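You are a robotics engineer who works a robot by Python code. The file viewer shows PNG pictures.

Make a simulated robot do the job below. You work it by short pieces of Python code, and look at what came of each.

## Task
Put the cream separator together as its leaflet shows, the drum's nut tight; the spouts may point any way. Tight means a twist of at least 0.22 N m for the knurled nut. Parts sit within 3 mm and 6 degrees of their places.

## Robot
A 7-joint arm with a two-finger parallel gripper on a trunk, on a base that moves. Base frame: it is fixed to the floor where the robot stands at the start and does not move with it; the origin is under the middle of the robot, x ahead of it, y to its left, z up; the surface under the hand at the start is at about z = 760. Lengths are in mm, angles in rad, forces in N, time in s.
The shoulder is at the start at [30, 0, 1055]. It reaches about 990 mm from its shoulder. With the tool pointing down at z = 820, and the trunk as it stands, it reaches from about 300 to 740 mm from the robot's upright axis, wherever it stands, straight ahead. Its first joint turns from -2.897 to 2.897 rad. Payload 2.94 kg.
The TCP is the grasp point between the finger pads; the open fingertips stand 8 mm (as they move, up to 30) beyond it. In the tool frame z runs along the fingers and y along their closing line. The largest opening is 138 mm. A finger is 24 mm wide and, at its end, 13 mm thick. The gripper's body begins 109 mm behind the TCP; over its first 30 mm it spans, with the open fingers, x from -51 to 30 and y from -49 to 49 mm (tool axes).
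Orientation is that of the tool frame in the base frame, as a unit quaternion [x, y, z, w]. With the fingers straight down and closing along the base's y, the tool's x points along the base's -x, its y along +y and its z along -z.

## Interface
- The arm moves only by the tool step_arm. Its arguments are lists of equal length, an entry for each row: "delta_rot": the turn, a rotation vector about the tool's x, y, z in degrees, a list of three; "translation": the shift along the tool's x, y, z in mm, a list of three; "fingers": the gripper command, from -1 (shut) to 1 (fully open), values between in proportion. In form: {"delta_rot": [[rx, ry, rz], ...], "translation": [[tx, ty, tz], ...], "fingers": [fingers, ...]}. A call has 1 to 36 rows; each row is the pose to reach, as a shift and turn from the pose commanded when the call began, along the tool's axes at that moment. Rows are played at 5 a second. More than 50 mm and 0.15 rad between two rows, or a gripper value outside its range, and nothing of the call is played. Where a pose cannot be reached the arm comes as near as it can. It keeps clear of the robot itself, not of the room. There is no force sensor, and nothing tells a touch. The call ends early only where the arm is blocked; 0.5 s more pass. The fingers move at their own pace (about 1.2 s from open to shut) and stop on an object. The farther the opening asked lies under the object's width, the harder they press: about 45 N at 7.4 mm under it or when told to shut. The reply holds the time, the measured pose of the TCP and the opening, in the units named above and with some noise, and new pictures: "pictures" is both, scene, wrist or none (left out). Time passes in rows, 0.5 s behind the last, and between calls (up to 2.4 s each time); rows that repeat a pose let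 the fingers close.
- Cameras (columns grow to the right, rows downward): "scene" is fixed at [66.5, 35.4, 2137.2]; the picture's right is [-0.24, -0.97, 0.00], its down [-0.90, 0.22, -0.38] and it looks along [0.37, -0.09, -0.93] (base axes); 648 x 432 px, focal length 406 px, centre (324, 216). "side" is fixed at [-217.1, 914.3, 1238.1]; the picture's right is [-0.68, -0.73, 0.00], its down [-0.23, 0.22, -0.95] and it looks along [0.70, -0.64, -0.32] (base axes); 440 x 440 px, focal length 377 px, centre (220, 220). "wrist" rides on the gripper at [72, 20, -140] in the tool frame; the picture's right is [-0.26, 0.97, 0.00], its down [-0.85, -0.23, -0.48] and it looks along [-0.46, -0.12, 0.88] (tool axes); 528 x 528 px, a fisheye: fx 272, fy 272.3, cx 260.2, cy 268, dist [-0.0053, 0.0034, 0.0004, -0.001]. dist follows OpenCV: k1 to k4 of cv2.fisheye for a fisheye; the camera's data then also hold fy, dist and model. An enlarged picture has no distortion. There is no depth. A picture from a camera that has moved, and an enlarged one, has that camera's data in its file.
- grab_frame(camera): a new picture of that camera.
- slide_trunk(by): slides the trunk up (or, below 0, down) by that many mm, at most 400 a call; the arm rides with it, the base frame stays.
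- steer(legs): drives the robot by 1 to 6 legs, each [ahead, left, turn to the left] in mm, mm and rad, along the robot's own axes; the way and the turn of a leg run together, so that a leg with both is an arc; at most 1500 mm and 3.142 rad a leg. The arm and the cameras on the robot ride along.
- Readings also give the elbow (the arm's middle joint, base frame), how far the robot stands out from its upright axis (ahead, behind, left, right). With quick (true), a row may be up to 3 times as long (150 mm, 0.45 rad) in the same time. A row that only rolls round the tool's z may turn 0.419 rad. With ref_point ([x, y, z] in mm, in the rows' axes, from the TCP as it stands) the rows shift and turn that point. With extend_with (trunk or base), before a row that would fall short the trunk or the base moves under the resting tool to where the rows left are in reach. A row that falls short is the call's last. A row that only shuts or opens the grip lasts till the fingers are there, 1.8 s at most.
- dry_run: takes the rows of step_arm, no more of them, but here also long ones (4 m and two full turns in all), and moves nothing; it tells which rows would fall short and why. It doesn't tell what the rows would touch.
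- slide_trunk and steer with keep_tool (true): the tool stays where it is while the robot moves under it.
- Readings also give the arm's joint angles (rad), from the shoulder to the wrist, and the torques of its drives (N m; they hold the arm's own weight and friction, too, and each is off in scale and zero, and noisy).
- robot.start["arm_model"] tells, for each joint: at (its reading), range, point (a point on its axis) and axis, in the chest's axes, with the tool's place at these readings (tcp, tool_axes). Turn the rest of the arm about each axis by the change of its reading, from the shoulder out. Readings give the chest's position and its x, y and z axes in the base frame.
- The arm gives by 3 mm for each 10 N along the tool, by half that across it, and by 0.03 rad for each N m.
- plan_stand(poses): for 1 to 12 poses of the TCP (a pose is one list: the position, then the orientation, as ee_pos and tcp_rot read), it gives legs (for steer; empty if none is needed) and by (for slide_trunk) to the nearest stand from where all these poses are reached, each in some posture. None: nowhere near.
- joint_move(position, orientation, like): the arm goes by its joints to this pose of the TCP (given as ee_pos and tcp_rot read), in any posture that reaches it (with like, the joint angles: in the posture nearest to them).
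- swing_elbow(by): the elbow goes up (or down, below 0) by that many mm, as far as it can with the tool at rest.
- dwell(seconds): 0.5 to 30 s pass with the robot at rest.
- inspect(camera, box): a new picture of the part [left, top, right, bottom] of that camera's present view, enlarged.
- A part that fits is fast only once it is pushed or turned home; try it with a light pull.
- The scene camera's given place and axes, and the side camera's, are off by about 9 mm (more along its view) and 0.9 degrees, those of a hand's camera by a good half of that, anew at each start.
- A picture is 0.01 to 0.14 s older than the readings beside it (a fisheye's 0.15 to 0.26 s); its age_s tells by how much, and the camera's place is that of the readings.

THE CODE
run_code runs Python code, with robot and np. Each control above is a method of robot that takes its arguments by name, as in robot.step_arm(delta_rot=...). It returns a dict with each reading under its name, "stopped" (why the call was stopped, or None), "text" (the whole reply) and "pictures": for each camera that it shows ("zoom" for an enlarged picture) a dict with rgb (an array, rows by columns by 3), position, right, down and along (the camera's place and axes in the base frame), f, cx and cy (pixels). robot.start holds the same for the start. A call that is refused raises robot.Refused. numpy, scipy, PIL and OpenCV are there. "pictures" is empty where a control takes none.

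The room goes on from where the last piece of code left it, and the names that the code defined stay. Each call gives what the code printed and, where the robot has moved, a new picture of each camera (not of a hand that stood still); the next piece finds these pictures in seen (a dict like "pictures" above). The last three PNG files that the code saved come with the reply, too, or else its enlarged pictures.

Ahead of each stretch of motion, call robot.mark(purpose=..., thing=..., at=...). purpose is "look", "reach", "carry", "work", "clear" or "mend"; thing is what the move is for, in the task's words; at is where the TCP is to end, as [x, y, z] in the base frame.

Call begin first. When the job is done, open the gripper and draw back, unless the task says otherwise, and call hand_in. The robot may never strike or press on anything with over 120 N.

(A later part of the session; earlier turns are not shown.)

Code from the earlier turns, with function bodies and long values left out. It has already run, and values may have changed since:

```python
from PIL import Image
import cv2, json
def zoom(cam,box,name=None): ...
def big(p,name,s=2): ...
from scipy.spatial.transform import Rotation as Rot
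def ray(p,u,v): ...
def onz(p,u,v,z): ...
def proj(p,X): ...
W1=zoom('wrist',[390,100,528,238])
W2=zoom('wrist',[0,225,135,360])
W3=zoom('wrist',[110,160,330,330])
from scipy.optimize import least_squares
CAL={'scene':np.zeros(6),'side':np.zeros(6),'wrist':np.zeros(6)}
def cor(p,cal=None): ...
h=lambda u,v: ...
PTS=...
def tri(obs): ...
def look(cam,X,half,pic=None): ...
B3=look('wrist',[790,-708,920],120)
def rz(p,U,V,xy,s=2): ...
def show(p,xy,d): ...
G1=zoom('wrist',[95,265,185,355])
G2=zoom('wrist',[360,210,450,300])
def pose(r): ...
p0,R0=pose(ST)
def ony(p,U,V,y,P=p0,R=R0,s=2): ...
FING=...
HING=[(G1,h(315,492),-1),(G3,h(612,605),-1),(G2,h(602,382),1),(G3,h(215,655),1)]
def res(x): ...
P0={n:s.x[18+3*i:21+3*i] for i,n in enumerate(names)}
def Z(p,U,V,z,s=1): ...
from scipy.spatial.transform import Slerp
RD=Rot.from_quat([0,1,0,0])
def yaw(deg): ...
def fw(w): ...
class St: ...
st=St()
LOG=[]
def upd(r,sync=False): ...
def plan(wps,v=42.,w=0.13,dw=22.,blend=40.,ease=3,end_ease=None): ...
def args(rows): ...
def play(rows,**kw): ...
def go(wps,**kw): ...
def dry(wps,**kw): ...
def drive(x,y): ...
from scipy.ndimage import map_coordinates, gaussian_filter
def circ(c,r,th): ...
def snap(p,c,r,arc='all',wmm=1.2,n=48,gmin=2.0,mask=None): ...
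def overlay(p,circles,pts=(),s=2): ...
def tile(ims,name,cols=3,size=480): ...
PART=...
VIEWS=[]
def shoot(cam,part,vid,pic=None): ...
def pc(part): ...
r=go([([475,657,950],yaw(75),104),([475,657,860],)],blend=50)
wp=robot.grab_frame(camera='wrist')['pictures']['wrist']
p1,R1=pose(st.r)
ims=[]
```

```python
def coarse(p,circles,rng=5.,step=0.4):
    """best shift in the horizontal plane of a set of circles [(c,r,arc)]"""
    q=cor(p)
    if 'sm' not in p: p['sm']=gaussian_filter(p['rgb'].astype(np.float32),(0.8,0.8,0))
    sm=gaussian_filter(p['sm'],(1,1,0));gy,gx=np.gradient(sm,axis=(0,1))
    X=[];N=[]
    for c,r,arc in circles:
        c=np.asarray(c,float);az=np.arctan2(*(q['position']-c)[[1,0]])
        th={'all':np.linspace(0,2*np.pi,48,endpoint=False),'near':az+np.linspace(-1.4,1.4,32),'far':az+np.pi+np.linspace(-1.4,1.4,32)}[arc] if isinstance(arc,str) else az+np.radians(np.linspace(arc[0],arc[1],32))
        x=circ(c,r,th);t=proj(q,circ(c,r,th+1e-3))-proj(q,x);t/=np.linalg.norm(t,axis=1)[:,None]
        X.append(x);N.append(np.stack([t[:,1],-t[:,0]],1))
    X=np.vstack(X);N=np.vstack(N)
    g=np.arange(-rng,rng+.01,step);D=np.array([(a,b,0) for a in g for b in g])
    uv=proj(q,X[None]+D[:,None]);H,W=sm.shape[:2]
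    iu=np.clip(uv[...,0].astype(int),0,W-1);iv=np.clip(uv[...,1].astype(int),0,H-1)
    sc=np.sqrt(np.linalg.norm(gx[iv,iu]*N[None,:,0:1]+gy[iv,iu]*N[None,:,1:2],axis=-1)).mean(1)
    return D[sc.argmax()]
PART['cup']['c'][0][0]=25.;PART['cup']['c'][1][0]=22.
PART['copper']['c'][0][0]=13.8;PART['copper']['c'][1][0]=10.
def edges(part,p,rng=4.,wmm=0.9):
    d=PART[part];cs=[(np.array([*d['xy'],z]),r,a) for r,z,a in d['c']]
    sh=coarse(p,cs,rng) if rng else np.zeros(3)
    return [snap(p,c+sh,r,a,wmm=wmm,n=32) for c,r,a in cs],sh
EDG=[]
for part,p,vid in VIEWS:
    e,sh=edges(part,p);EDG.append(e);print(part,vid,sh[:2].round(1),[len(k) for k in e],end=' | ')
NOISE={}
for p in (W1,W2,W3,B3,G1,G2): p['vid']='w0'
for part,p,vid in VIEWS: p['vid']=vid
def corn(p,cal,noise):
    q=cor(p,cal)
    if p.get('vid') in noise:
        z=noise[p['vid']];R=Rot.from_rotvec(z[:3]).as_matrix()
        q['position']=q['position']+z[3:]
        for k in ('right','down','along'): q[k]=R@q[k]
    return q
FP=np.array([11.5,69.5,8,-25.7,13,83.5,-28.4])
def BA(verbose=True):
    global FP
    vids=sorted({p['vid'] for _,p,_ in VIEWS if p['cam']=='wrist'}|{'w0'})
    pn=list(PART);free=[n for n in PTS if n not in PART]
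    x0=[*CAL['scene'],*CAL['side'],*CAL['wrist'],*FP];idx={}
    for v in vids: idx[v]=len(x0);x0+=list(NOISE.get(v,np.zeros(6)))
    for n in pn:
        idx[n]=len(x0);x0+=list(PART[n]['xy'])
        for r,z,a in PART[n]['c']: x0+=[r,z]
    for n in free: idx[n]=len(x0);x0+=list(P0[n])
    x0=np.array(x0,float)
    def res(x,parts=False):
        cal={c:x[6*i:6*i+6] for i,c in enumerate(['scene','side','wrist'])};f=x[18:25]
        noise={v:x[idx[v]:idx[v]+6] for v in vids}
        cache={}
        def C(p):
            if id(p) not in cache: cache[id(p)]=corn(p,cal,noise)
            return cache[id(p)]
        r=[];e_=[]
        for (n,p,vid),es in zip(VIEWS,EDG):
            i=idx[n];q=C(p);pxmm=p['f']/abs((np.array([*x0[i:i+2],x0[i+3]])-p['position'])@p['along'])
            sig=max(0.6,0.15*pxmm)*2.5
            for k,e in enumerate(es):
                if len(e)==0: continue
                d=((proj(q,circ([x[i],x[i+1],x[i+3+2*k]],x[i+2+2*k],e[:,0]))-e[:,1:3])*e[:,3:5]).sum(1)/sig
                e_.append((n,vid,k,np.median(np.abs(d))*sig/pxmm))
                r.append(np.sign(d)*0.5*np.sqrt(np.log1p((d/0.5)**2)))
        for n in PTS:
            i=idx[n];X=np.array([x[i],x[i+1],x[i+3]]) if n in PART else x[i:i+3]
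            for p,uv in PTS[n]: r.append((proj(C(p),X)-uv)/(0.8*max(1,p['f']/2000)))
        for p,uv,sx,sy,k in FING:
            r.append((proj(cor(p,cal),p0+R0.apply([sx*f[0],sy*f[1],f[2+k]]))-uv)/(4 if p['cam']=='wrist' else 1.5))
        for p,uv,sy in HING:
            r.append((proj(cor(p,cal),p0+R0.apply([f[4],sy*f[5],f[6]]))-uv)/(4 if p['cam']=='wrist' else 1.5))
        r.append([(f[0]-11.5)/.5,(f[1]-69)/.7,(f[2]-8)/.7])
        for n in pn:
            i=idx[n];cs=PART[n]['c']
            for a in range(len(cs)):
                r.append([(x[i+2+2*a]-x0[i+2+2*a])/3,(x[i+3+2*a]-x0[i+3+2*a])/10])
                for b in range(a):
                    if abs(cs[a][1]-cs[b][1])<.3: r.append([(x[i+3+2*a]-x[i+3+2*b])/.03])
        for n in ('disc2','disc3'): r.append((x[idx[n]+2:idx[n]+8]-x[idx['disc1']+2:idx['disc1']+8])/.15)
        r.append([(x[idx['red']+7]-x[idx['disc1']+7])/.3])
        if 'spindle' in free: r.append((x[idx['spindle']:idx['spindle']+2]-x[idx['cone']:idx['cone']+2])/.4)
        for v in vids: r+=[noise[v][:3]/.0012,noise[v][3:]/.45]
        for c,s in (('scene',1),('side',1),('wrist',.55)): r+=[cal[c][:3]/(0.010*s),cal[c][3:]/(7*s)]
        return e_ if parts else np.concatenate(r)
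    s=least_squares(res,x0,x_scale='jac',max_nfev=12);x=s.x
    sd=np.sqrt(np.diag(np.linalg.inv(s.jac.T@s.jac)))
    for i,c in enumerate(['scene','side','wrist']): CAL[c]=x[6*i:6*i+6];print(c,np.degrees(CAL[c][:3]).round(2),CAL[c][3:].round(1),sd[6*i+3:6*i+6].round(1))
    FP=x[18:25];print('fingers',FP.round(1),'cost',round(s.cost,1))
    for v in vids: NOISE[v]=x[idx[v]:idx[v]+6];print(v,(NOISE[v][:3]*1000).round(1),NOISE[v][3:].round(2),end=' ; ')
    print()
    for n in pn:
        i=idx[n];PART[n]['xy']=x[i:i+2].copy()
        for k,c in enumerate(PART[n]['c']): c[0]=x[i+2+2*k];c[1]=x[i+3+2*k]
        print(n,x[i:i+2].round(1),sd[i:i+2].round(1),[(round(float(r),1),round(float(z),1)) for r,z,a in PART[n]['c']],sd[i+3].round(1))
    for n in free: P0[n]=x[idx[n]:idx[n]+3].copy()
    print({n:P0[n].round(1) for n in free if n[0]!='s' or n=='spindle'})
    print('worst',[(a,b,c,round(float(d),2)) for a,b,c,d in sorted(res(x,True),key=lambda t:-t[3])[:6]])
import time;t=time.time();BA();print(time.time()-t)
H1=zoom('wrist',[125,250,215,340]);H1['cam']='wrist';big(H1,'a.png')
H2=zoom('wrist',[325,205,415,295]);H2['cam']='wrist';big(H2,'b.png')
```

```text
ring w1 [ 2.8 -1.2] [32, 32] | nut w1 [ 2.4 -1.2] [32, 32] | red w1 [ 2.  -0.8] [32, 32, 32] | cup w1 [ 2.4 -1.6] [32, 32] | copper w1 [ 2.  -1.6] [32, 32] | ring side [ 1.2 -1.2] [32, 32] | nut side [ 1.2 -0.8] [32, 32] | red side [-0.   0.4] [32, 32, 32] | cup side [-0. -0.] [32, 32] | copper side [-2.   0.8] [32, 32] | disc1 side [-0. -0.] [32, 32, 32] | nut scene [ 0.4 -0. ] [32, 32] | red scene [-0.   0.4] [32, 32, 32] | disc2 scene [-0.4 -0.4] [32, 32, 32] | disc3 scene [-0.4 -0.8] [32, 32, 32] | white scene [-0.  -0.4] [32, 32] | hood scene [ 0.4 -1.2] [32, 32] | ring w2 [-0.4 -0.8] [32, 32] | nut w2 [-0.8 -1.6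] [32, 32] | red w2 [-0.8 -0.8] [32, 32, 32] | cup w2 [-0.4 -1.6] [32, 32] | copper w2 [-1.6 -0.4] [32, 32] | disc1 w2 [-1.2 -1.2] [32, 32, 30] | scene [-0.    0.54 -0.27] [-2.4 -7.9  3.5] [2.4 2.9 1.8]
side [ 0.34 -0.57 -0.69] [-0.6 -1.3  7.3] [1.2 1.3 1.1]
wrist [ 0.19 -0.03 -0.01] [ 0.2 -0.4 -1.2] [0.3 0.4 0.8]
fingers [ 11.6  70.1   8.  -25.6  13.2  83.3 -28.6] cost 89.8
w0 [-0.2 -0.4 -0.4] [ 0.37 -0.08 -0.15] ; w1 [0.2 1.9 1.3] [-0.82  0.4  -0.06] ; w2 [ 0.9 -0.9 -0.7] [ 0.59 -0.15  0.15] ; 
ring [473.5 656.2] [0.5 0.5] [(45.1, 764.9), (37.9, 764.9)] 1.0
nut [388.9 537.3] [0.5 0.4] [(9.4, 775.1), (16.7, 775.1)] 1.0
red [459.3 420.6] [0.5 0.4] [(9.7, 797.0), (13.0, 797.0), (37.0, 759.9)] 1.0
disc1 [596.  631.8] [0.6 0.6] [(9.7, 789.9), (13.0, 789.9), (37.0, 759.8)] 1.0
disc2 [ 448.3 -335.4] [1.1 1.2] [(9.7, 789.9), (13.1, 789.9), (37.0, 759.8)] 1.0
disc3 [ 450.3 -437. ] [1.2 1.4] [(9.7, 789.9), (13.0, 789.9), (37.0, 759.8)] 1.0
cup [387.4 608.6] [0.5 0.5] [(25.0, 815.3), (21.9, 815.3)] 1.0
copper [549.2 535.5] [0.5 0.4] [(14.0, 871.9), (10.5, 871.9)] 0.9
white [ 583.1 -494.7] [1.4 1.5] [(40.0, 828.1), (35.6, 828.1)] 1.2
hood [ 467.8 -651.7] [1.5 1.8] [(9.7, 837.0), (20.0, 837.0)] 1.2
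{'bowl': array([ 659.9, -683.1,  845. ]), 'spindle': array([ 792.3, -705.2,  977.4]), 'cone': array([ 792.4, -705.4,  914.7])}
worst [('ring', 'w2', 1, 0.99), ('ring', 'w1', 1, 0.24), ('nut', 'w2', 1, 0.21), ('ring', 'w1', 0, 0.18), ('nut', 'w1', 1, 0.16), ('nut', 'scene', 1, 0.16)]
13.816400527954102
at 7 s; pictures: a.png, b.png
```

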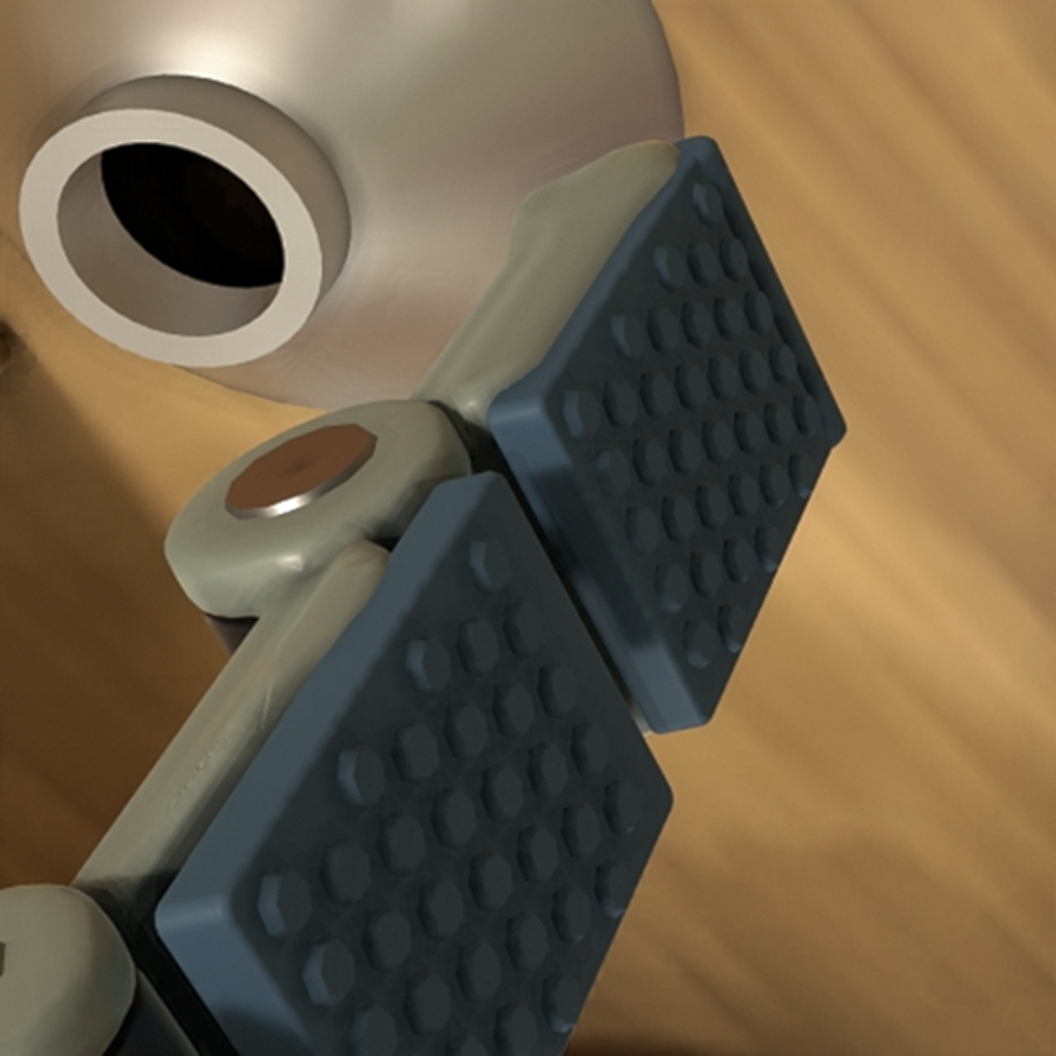

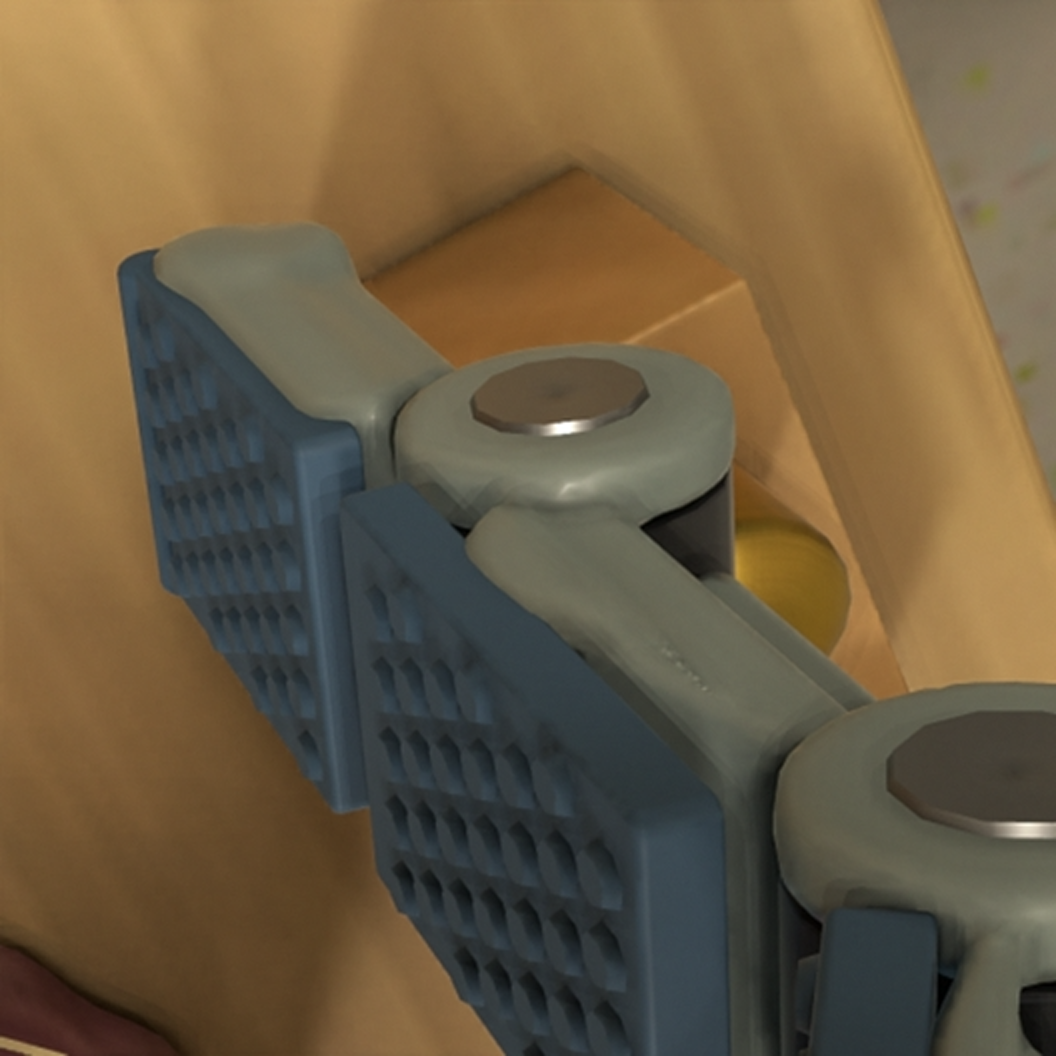

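```python
CT=dict(position=np.array([74.0,19.7,-139.7]),right=np.array([-0.262,0.9651,0.]),down=np.array([-0.849,-0.2302,-0.4756]),along=np.array([-0.459,-0.1246,0.8796]))
def tooled(p):
    q=dict(p);q.update(CT);q.pop('vid',None);return q
def onx(p,U,V,x,s=2):
    q=cor(tooled(p));d=ray(q,U/s,V/s);o=q['position'];return (o+d*(x-o[0])/d[0]).round(1)
print('138',onx(G1,315,492,13.2),onx(G2,602,382,13.2),onx(G1,762,150,11.6),onx(G2,85,262,11.6),onx(G1,899,410,-11.6),onx(G2,106,562,-11.6))
print('104',onx(H1,299,467,13.2),onx(H2,560,393,13.2),onx(H1,712,139,11.6),onx(H2,119,268,11.6),onx(H1,846,430,-11.6),onx(H2,161,583,-11.6))
print('upper',onx(H2,1016,773,13.2))
K1=look('side',[475,657,900],90);big(K1,'a.png')
```

```text
138 [ 13.2 -82.  -29.7] [ 13.2  83.4 -29.4] [ 11.6 -68.8   7. ] [11.6 69.6  6.5] [-11.6 -68.6   6.5] [-11.6  69.4   6.1]
104 [ 13.2 -65.5 -16.1] [ 13.2  66.4 -16.1] [ 11.6 -52.   20.3] [11.6 52.7 19.9] [-11.6 -51.6  19.4] [-11.6  52.6  19.8]
upper [ 13.2  67.2 -56.5]
at 7 s; pictures: a.png
```

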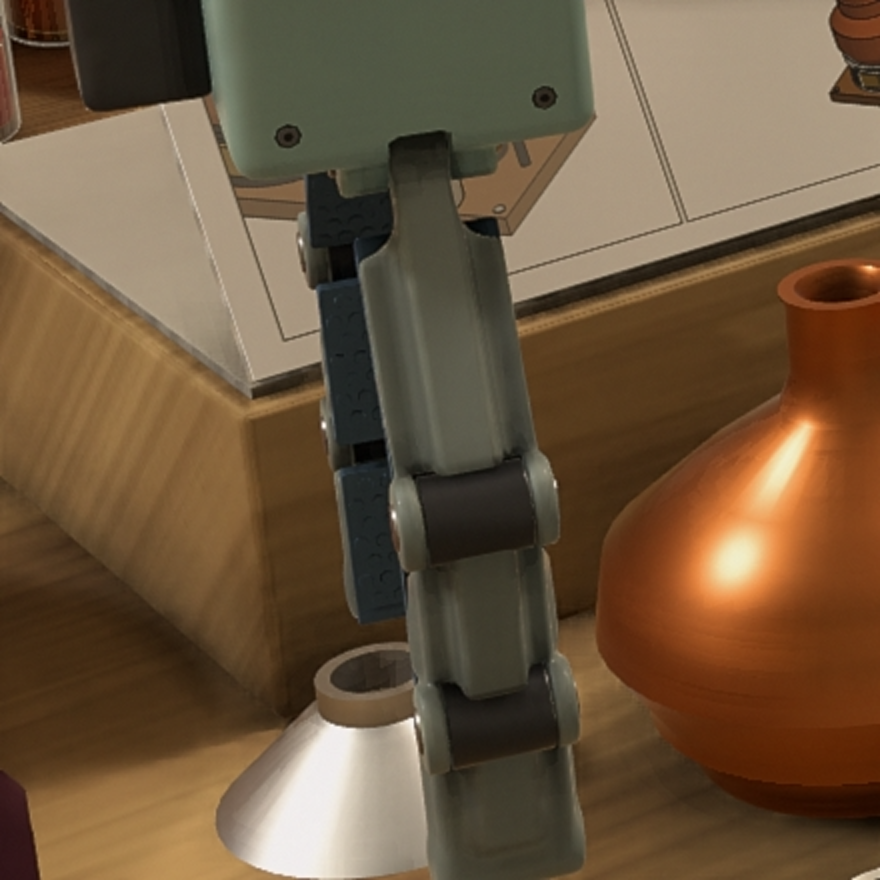

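```python
def ext(w): return 30-(69-np.sqrt(69**2-(w/2-18.5)**2))
def off(): return st.p-pose(st.r)[0]
tgt=np.array([473.5,656.2,786.2])
o=off()*[.7,.7,0]
r=go([(tgt+o+[0,0,25],yaw(75),102),(tgt+o,None,100)],v=[30,14])
def wpic(): 
    p=robot.grab_frame(camera='wrist')['pictures']['wrist'];p['cam']='wrist';return p
PART['ring']['c']=[[45.,764.9,'far'],[38.,764.9,'far']]
wp=wpic();p=look('wrist',[473.5,656.2,765],70,wp)
e,sh=edges('ring',p);print(sh)
Image.fromarray(overlay(p,pc('ring'))).save('a.png')
K1=look('side',[473.5,656.2,775],70);big(K1,'b.png')
```

```text
t 8.8 pos [472.3 655.9 785.4] yaw/tilt [75.21 -0.23 -0.11] grip 100.4 cmd-meas [ 1.5 -1.2  0.8] stopped None
   q [-0.518, 0.803, 0.274, 1.59, -0.283, 0.785, -0.401] tau [-0.65, -20.3, 0.91, -4.96, -0.09, 0.14, -0.07] base [25.5, 302.6, 0.002] chest [28.6, 299.3, 1054.6]
[ 1.2 -0.8  0. ]
at 9 s; pictures: scene, wrist, side, a.png, b.png
```

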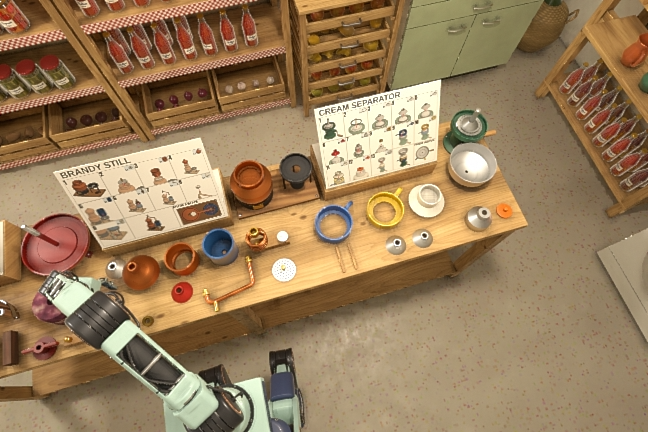

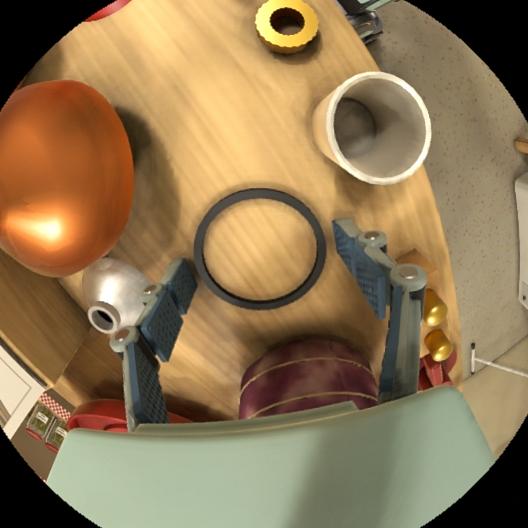

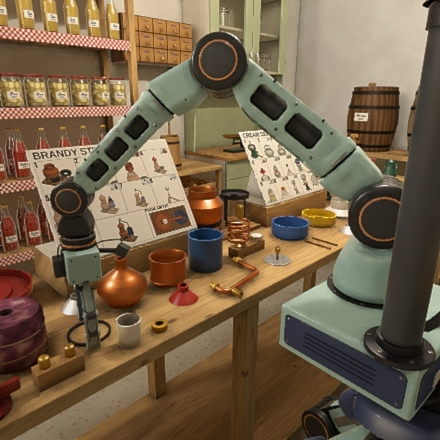

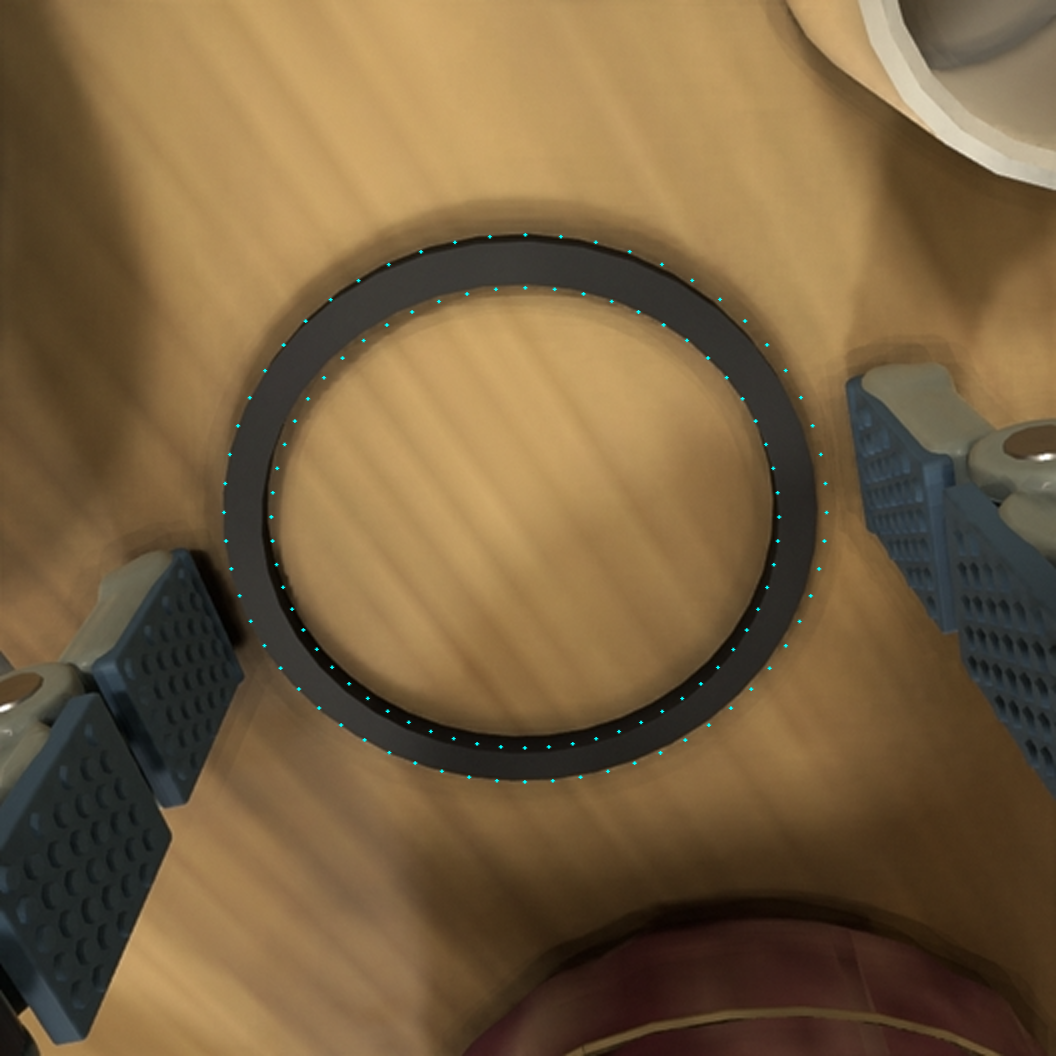

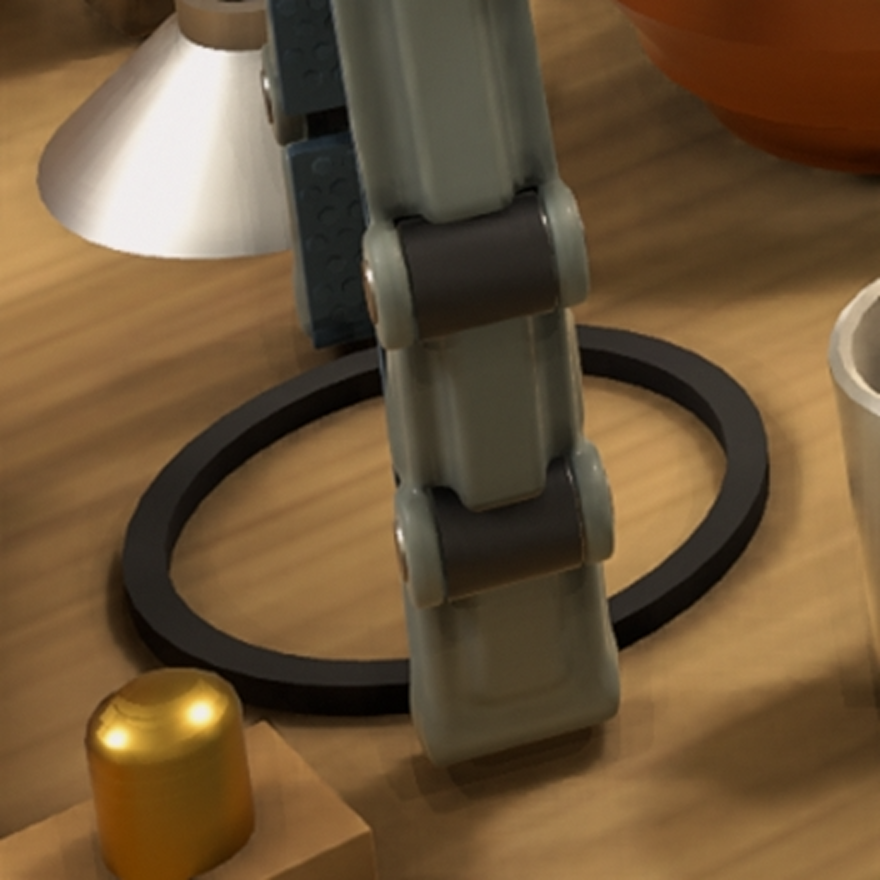

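```python
p=st.p+[1.2,0,0.2]
r=play([(p,st.R,92.),(p,st.R,85.),(p,st.R,85.),(p,st.R,85.)])
wp=wpic();q=look('wrist',[473.5,656.2,765],70,wp);big(q,'a.png')
K1=look('side',[473.5,656.2,775],70);big(K1,'b.png')
```

```text
t 9.7 pos [474.2 654.1 786.7] yaw/tilt [75.21 -0.23 -0.11] grip 88.6 cmd-meas [ 0.8  0.6 -0.3] stopped None
   q [-0.517, 0.803, 0.274, 1.587, -0.281, 0.789, -0.403] tau [-0.51, -20.71, 1.42, -4.58, -0.09, 0.11, -0.11] base [25.5, 302.6, 0.002] chest [28.6, 299.2, 1054.6]
at 10 s; pictures: scene, wrist, side, a.png, b.png
```

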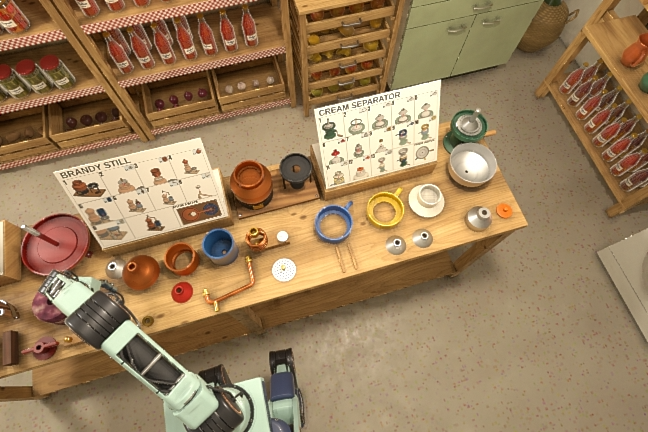

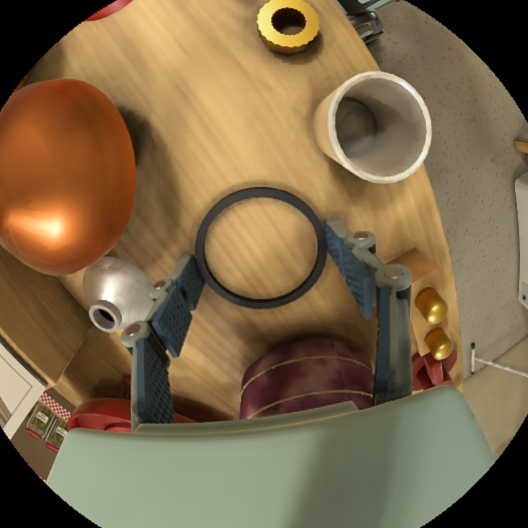

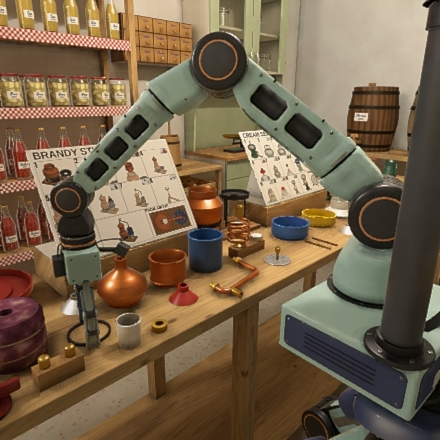

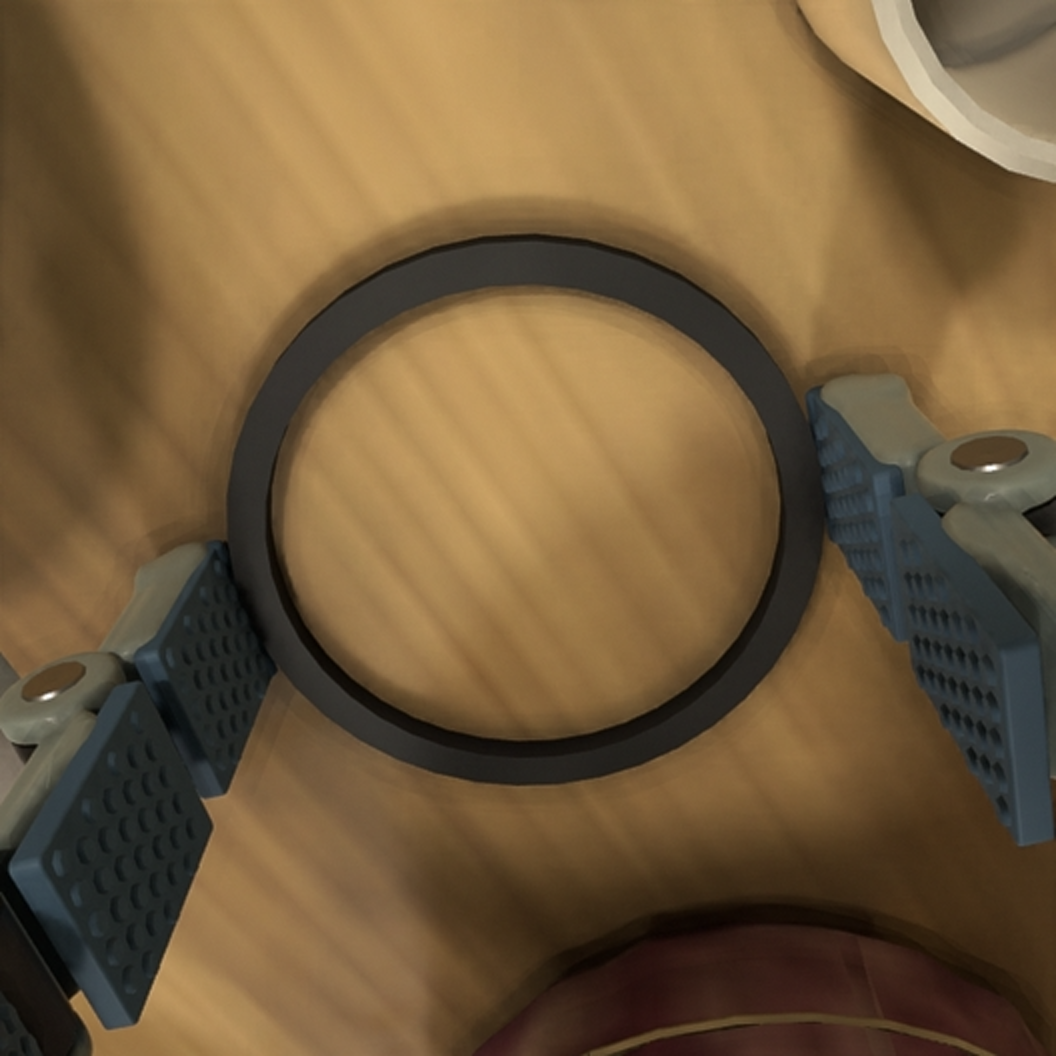

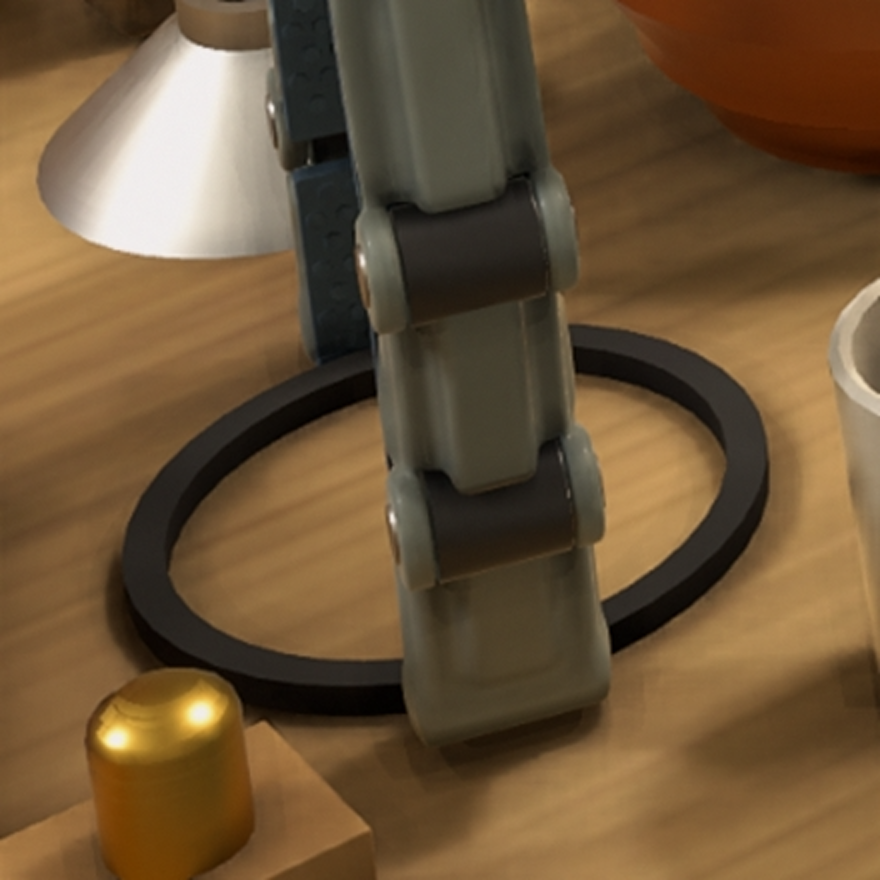

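```python
robot.mark(purpose='carry',thing='rubber ring',at=[792,-705,913])
r=upd(robot.slide_trunk(by=150),True)
def held(circles,c0,half=70,name=None,rng=4,p=None,tilt=False,wmm=0.9):
    """centre of a held part in the tool frame; circles [(r,dz,arc)] with dz along tool z from c0"""
    P,R=pose(st.r)
    if p is None: p=look('wrist',P+R.apply(c0),half,wpic())
    # a level frame tied to the tool: x,y as the tool's (x flipped), z up
    q=tooled(p);F=np.diag([-1.,1,-1])
    for k in ('position','right','down','along'): q[k]=F@q[k]
    c=F@np.array(c0,float)
    cs=[(c-[0,0,dz],r,a) for r,dz,a in circles]
    c=c+coarse(q,cs,rng);qq=cor(q);x=np.r_[c,0,0]
    for it in range(3):
        es=[snap(q,x[:3]-[0,0,dz],r,a,wmm=wmm) for r,dz,a in circles]
        def res(x):
            T=Rot.from_rotvec([x[3],x[4],0])
            return np.concatenate([((proj(qq,x[:3]+T.apply(circ([0,0,-dz],r,e[:,0])))-e[:,1:3])*e[:,3:5]).sum(1) for (r,dz,a),e in zip(circles,es) if len(e)]+[x[3:]/(.1 if tilt else 1e-5)])
        s=least_squares(res,x,loss='cauchy',f_scale=0.7,x_scale='jac');x=s.x
    if name: Image.fromarray(overlay(q,[(x[:3]-[0,0,dz],r) for r,dz,a in circles],es)).save(name)
    print('in tool frame',(F@x[:3]).round(2),'tilt',np.degrees(x[3:]).round(1),'median px',np.median(np.abs(s.fun)).round(2))
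    return F@x[:3]
cr=held([(44.7,0,'far'),(38.3,0,(-45,45)),(38.3,5,'far')],[0,0,21.5],name='a.png')
```

```text
t 12.1 pos [474.5 655.5 936.5] yaw/tilt [75.21 -0.23 -0.11] grip 84.3 cmd-meas [0. 0. 0.] stopped None
   q [-0.515, 0.803, 0.278, 1.587, -0.284, 0.791, -0.401] tau [0.03, -21.05, 1.51, -4.59, -0.1, 0.22, -0.08] base [25.5, 302.7, 0.002] chest [28.1, 299.4, 1203.0]
in tool frame [ 4.15  3.44 22.75] tilt [-0.  0.] median px 1.75
at 12 s; pictures: scene, wrist, side, a.png
```

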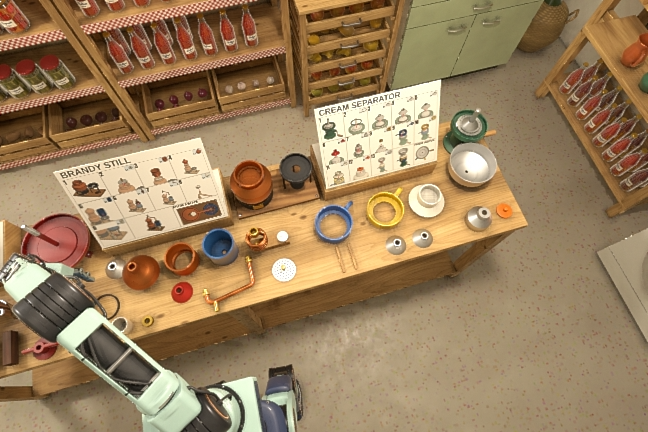

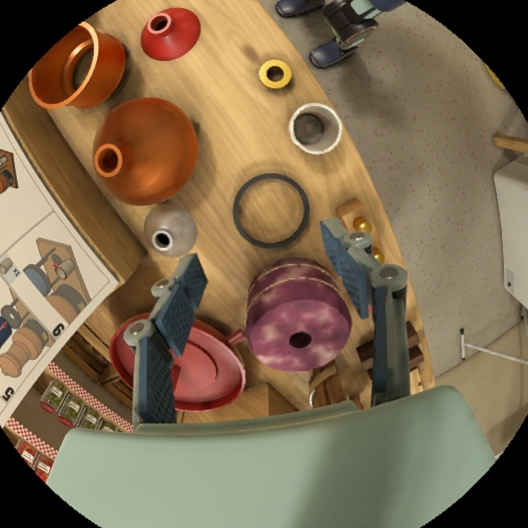

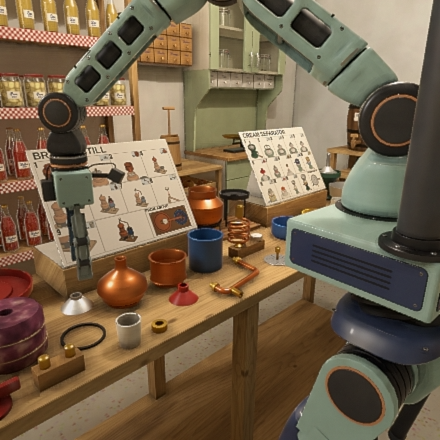

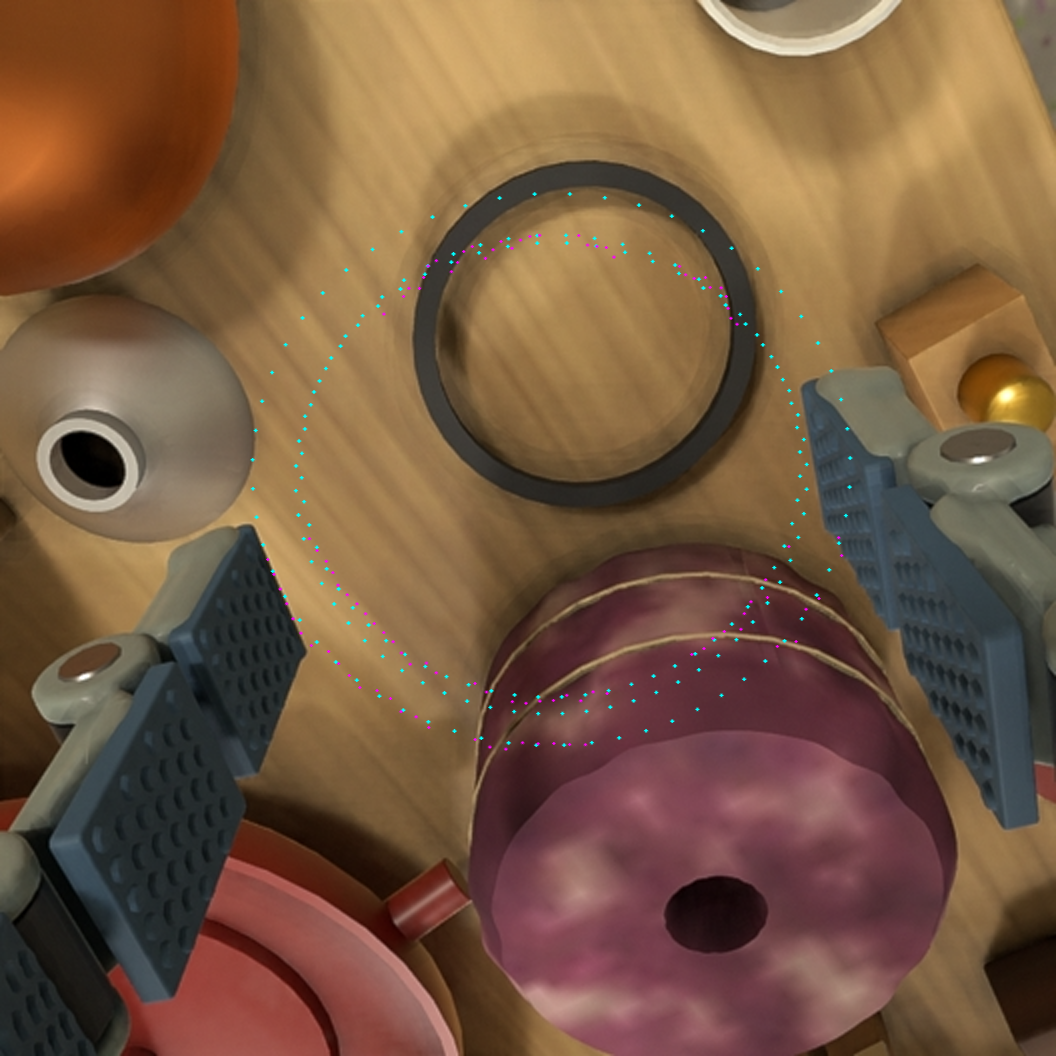

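```python
K1=look('side',[473.5,665,775],90);big(K1,'a.png')
wp=wpic();q=look('wrist',[470,665,765],80,wp);big(q,'b.png')
print(st.r['text'])
```

```text
time_s: 12.1
ee_pos: [474.5, 655.5, 936.5]
tcp_rot: [-0.61, 0.792, -0.002, 0.001]
grip_width: 84.3
joint angles: [-0.515, 0.803, 0.278, 1.587, -0.284, 0.791, -0.401]
joint torques: [0.03, -21.05, 1.51, -4.59, -0.1, 0.22, -0.08]
elbow: [296.3, 447.6, 1430.6]
trunk travel left (down, up): [-425.0, 29.0]
robot x, y, heading: [25.5, 302.7, 0.002]
stands out: [511.0, 283.0, 409.0, 283.0]
chest position: [28.1, 299.4, 1203.0]
chest axes: [[1.0, 0.0, 0.0], [0.0, 1.0, 0.0], [0.0, 0.0, 1.0]]
at 12 s; pictures: a.png, b.png
```

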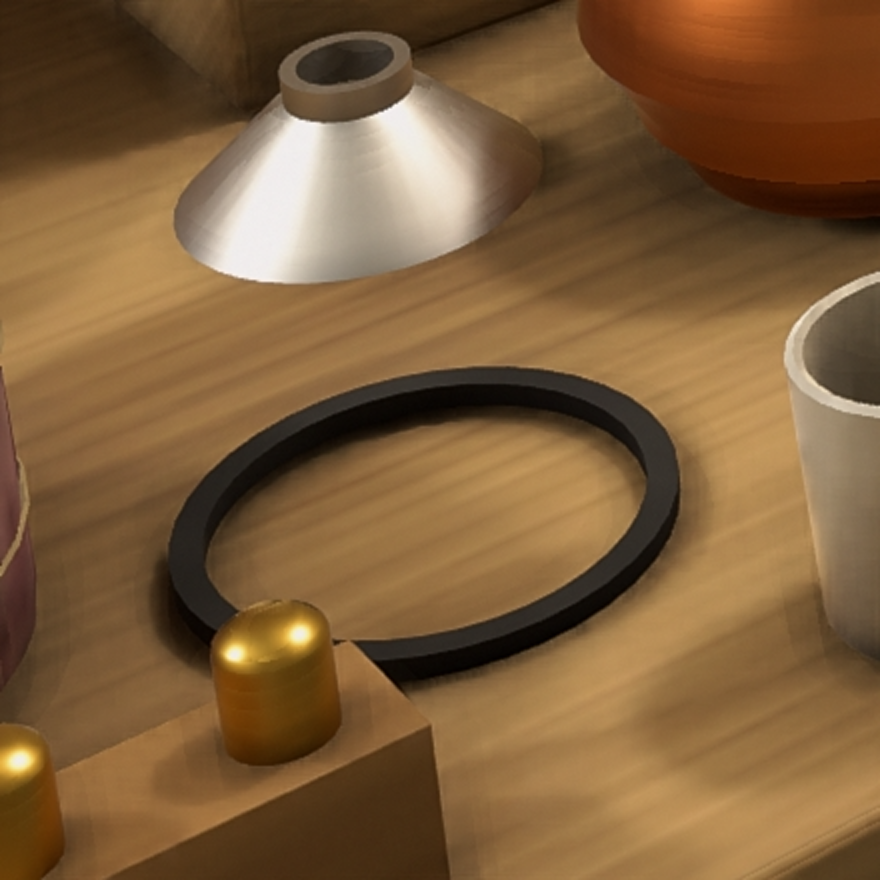

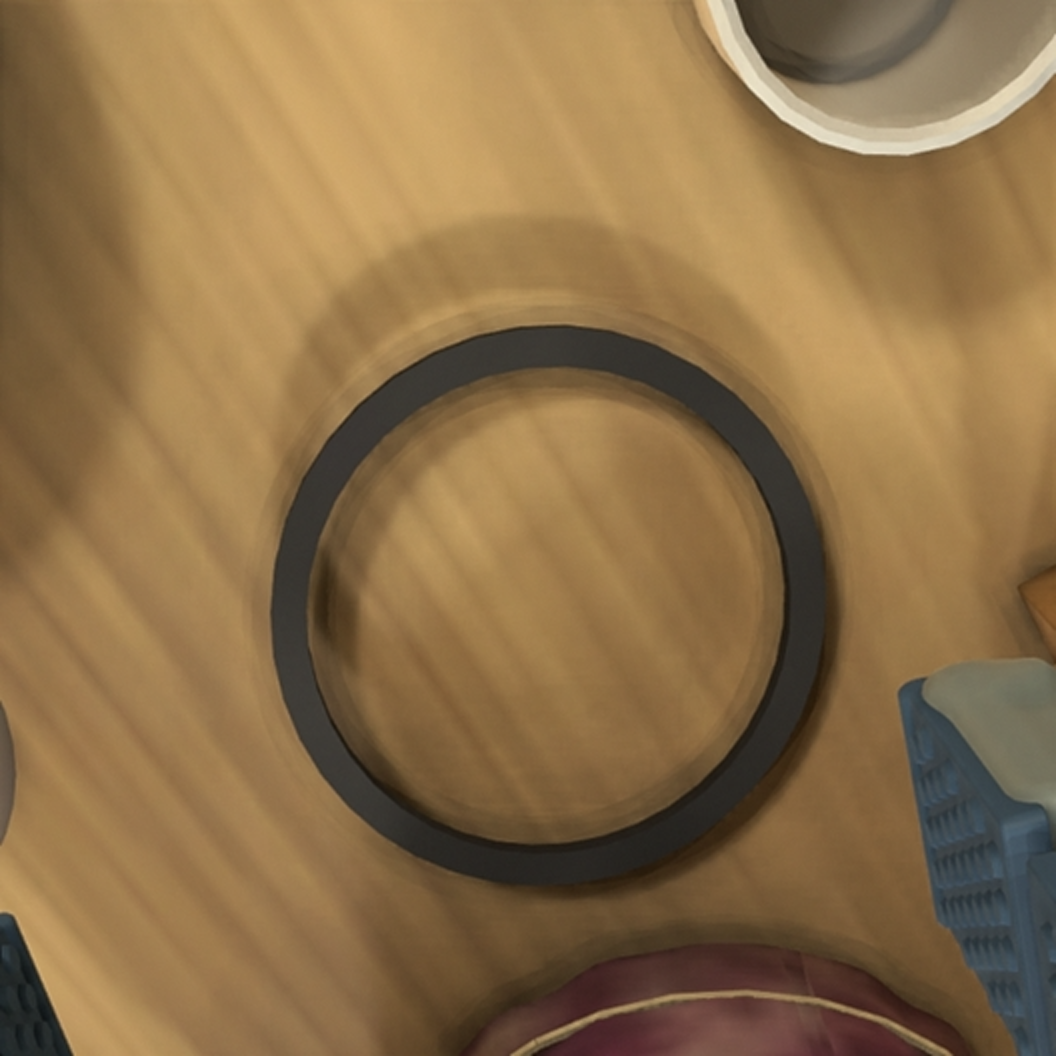

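```python
import os
fs=sorted(os.listdir('.'));print(fs[-25:])
r=upd(robot.dwell(seconds=0.5))
K1=look('side',[470,668,765],70);
wp=wpic();q=look('wrist',[468,668,765],70,wp)
PART['ring']['c']=[[44.7,765,'all'],[38.3,765,'all']]
PART['ring']['xy']=np.array([468.,668])
e,sh=edges('ring',q,rng=12);print(sh);PART['ring']['xy']+=sh[:2]
Image.fromarray(overlay(q,pc('ring'))).save('a.png');Image.fromarray(overlay(K1,pc('ring'))).save('b.png')
```

```text
['.link', '.mark', '.new', '.shown', 'a.png', 'b.png', 'c.png', 'now.json', 'pics', 'printed.txt']
t 12.6 pos [474.5 655.5 936.8] yaw/tilt [75.21 -0.23 -0.11] grip 84.2 cmd-meas [ 0.   0.  -0.3] stopped None
   q [-0.515, 0.801, 0.278, 1.587, -0.284, 0.791, -0.401] tau [-0.66, -20.5, 1.43, -5.09, -0.1, 0.11, -0.1] base [25.5, 302.6, 0.002] chest [28.1, 299.4, 1203.0]
[-1.2  2.4  0. ]
at 13 s; pictures: scene, wrist, side, a.png, b.png
```

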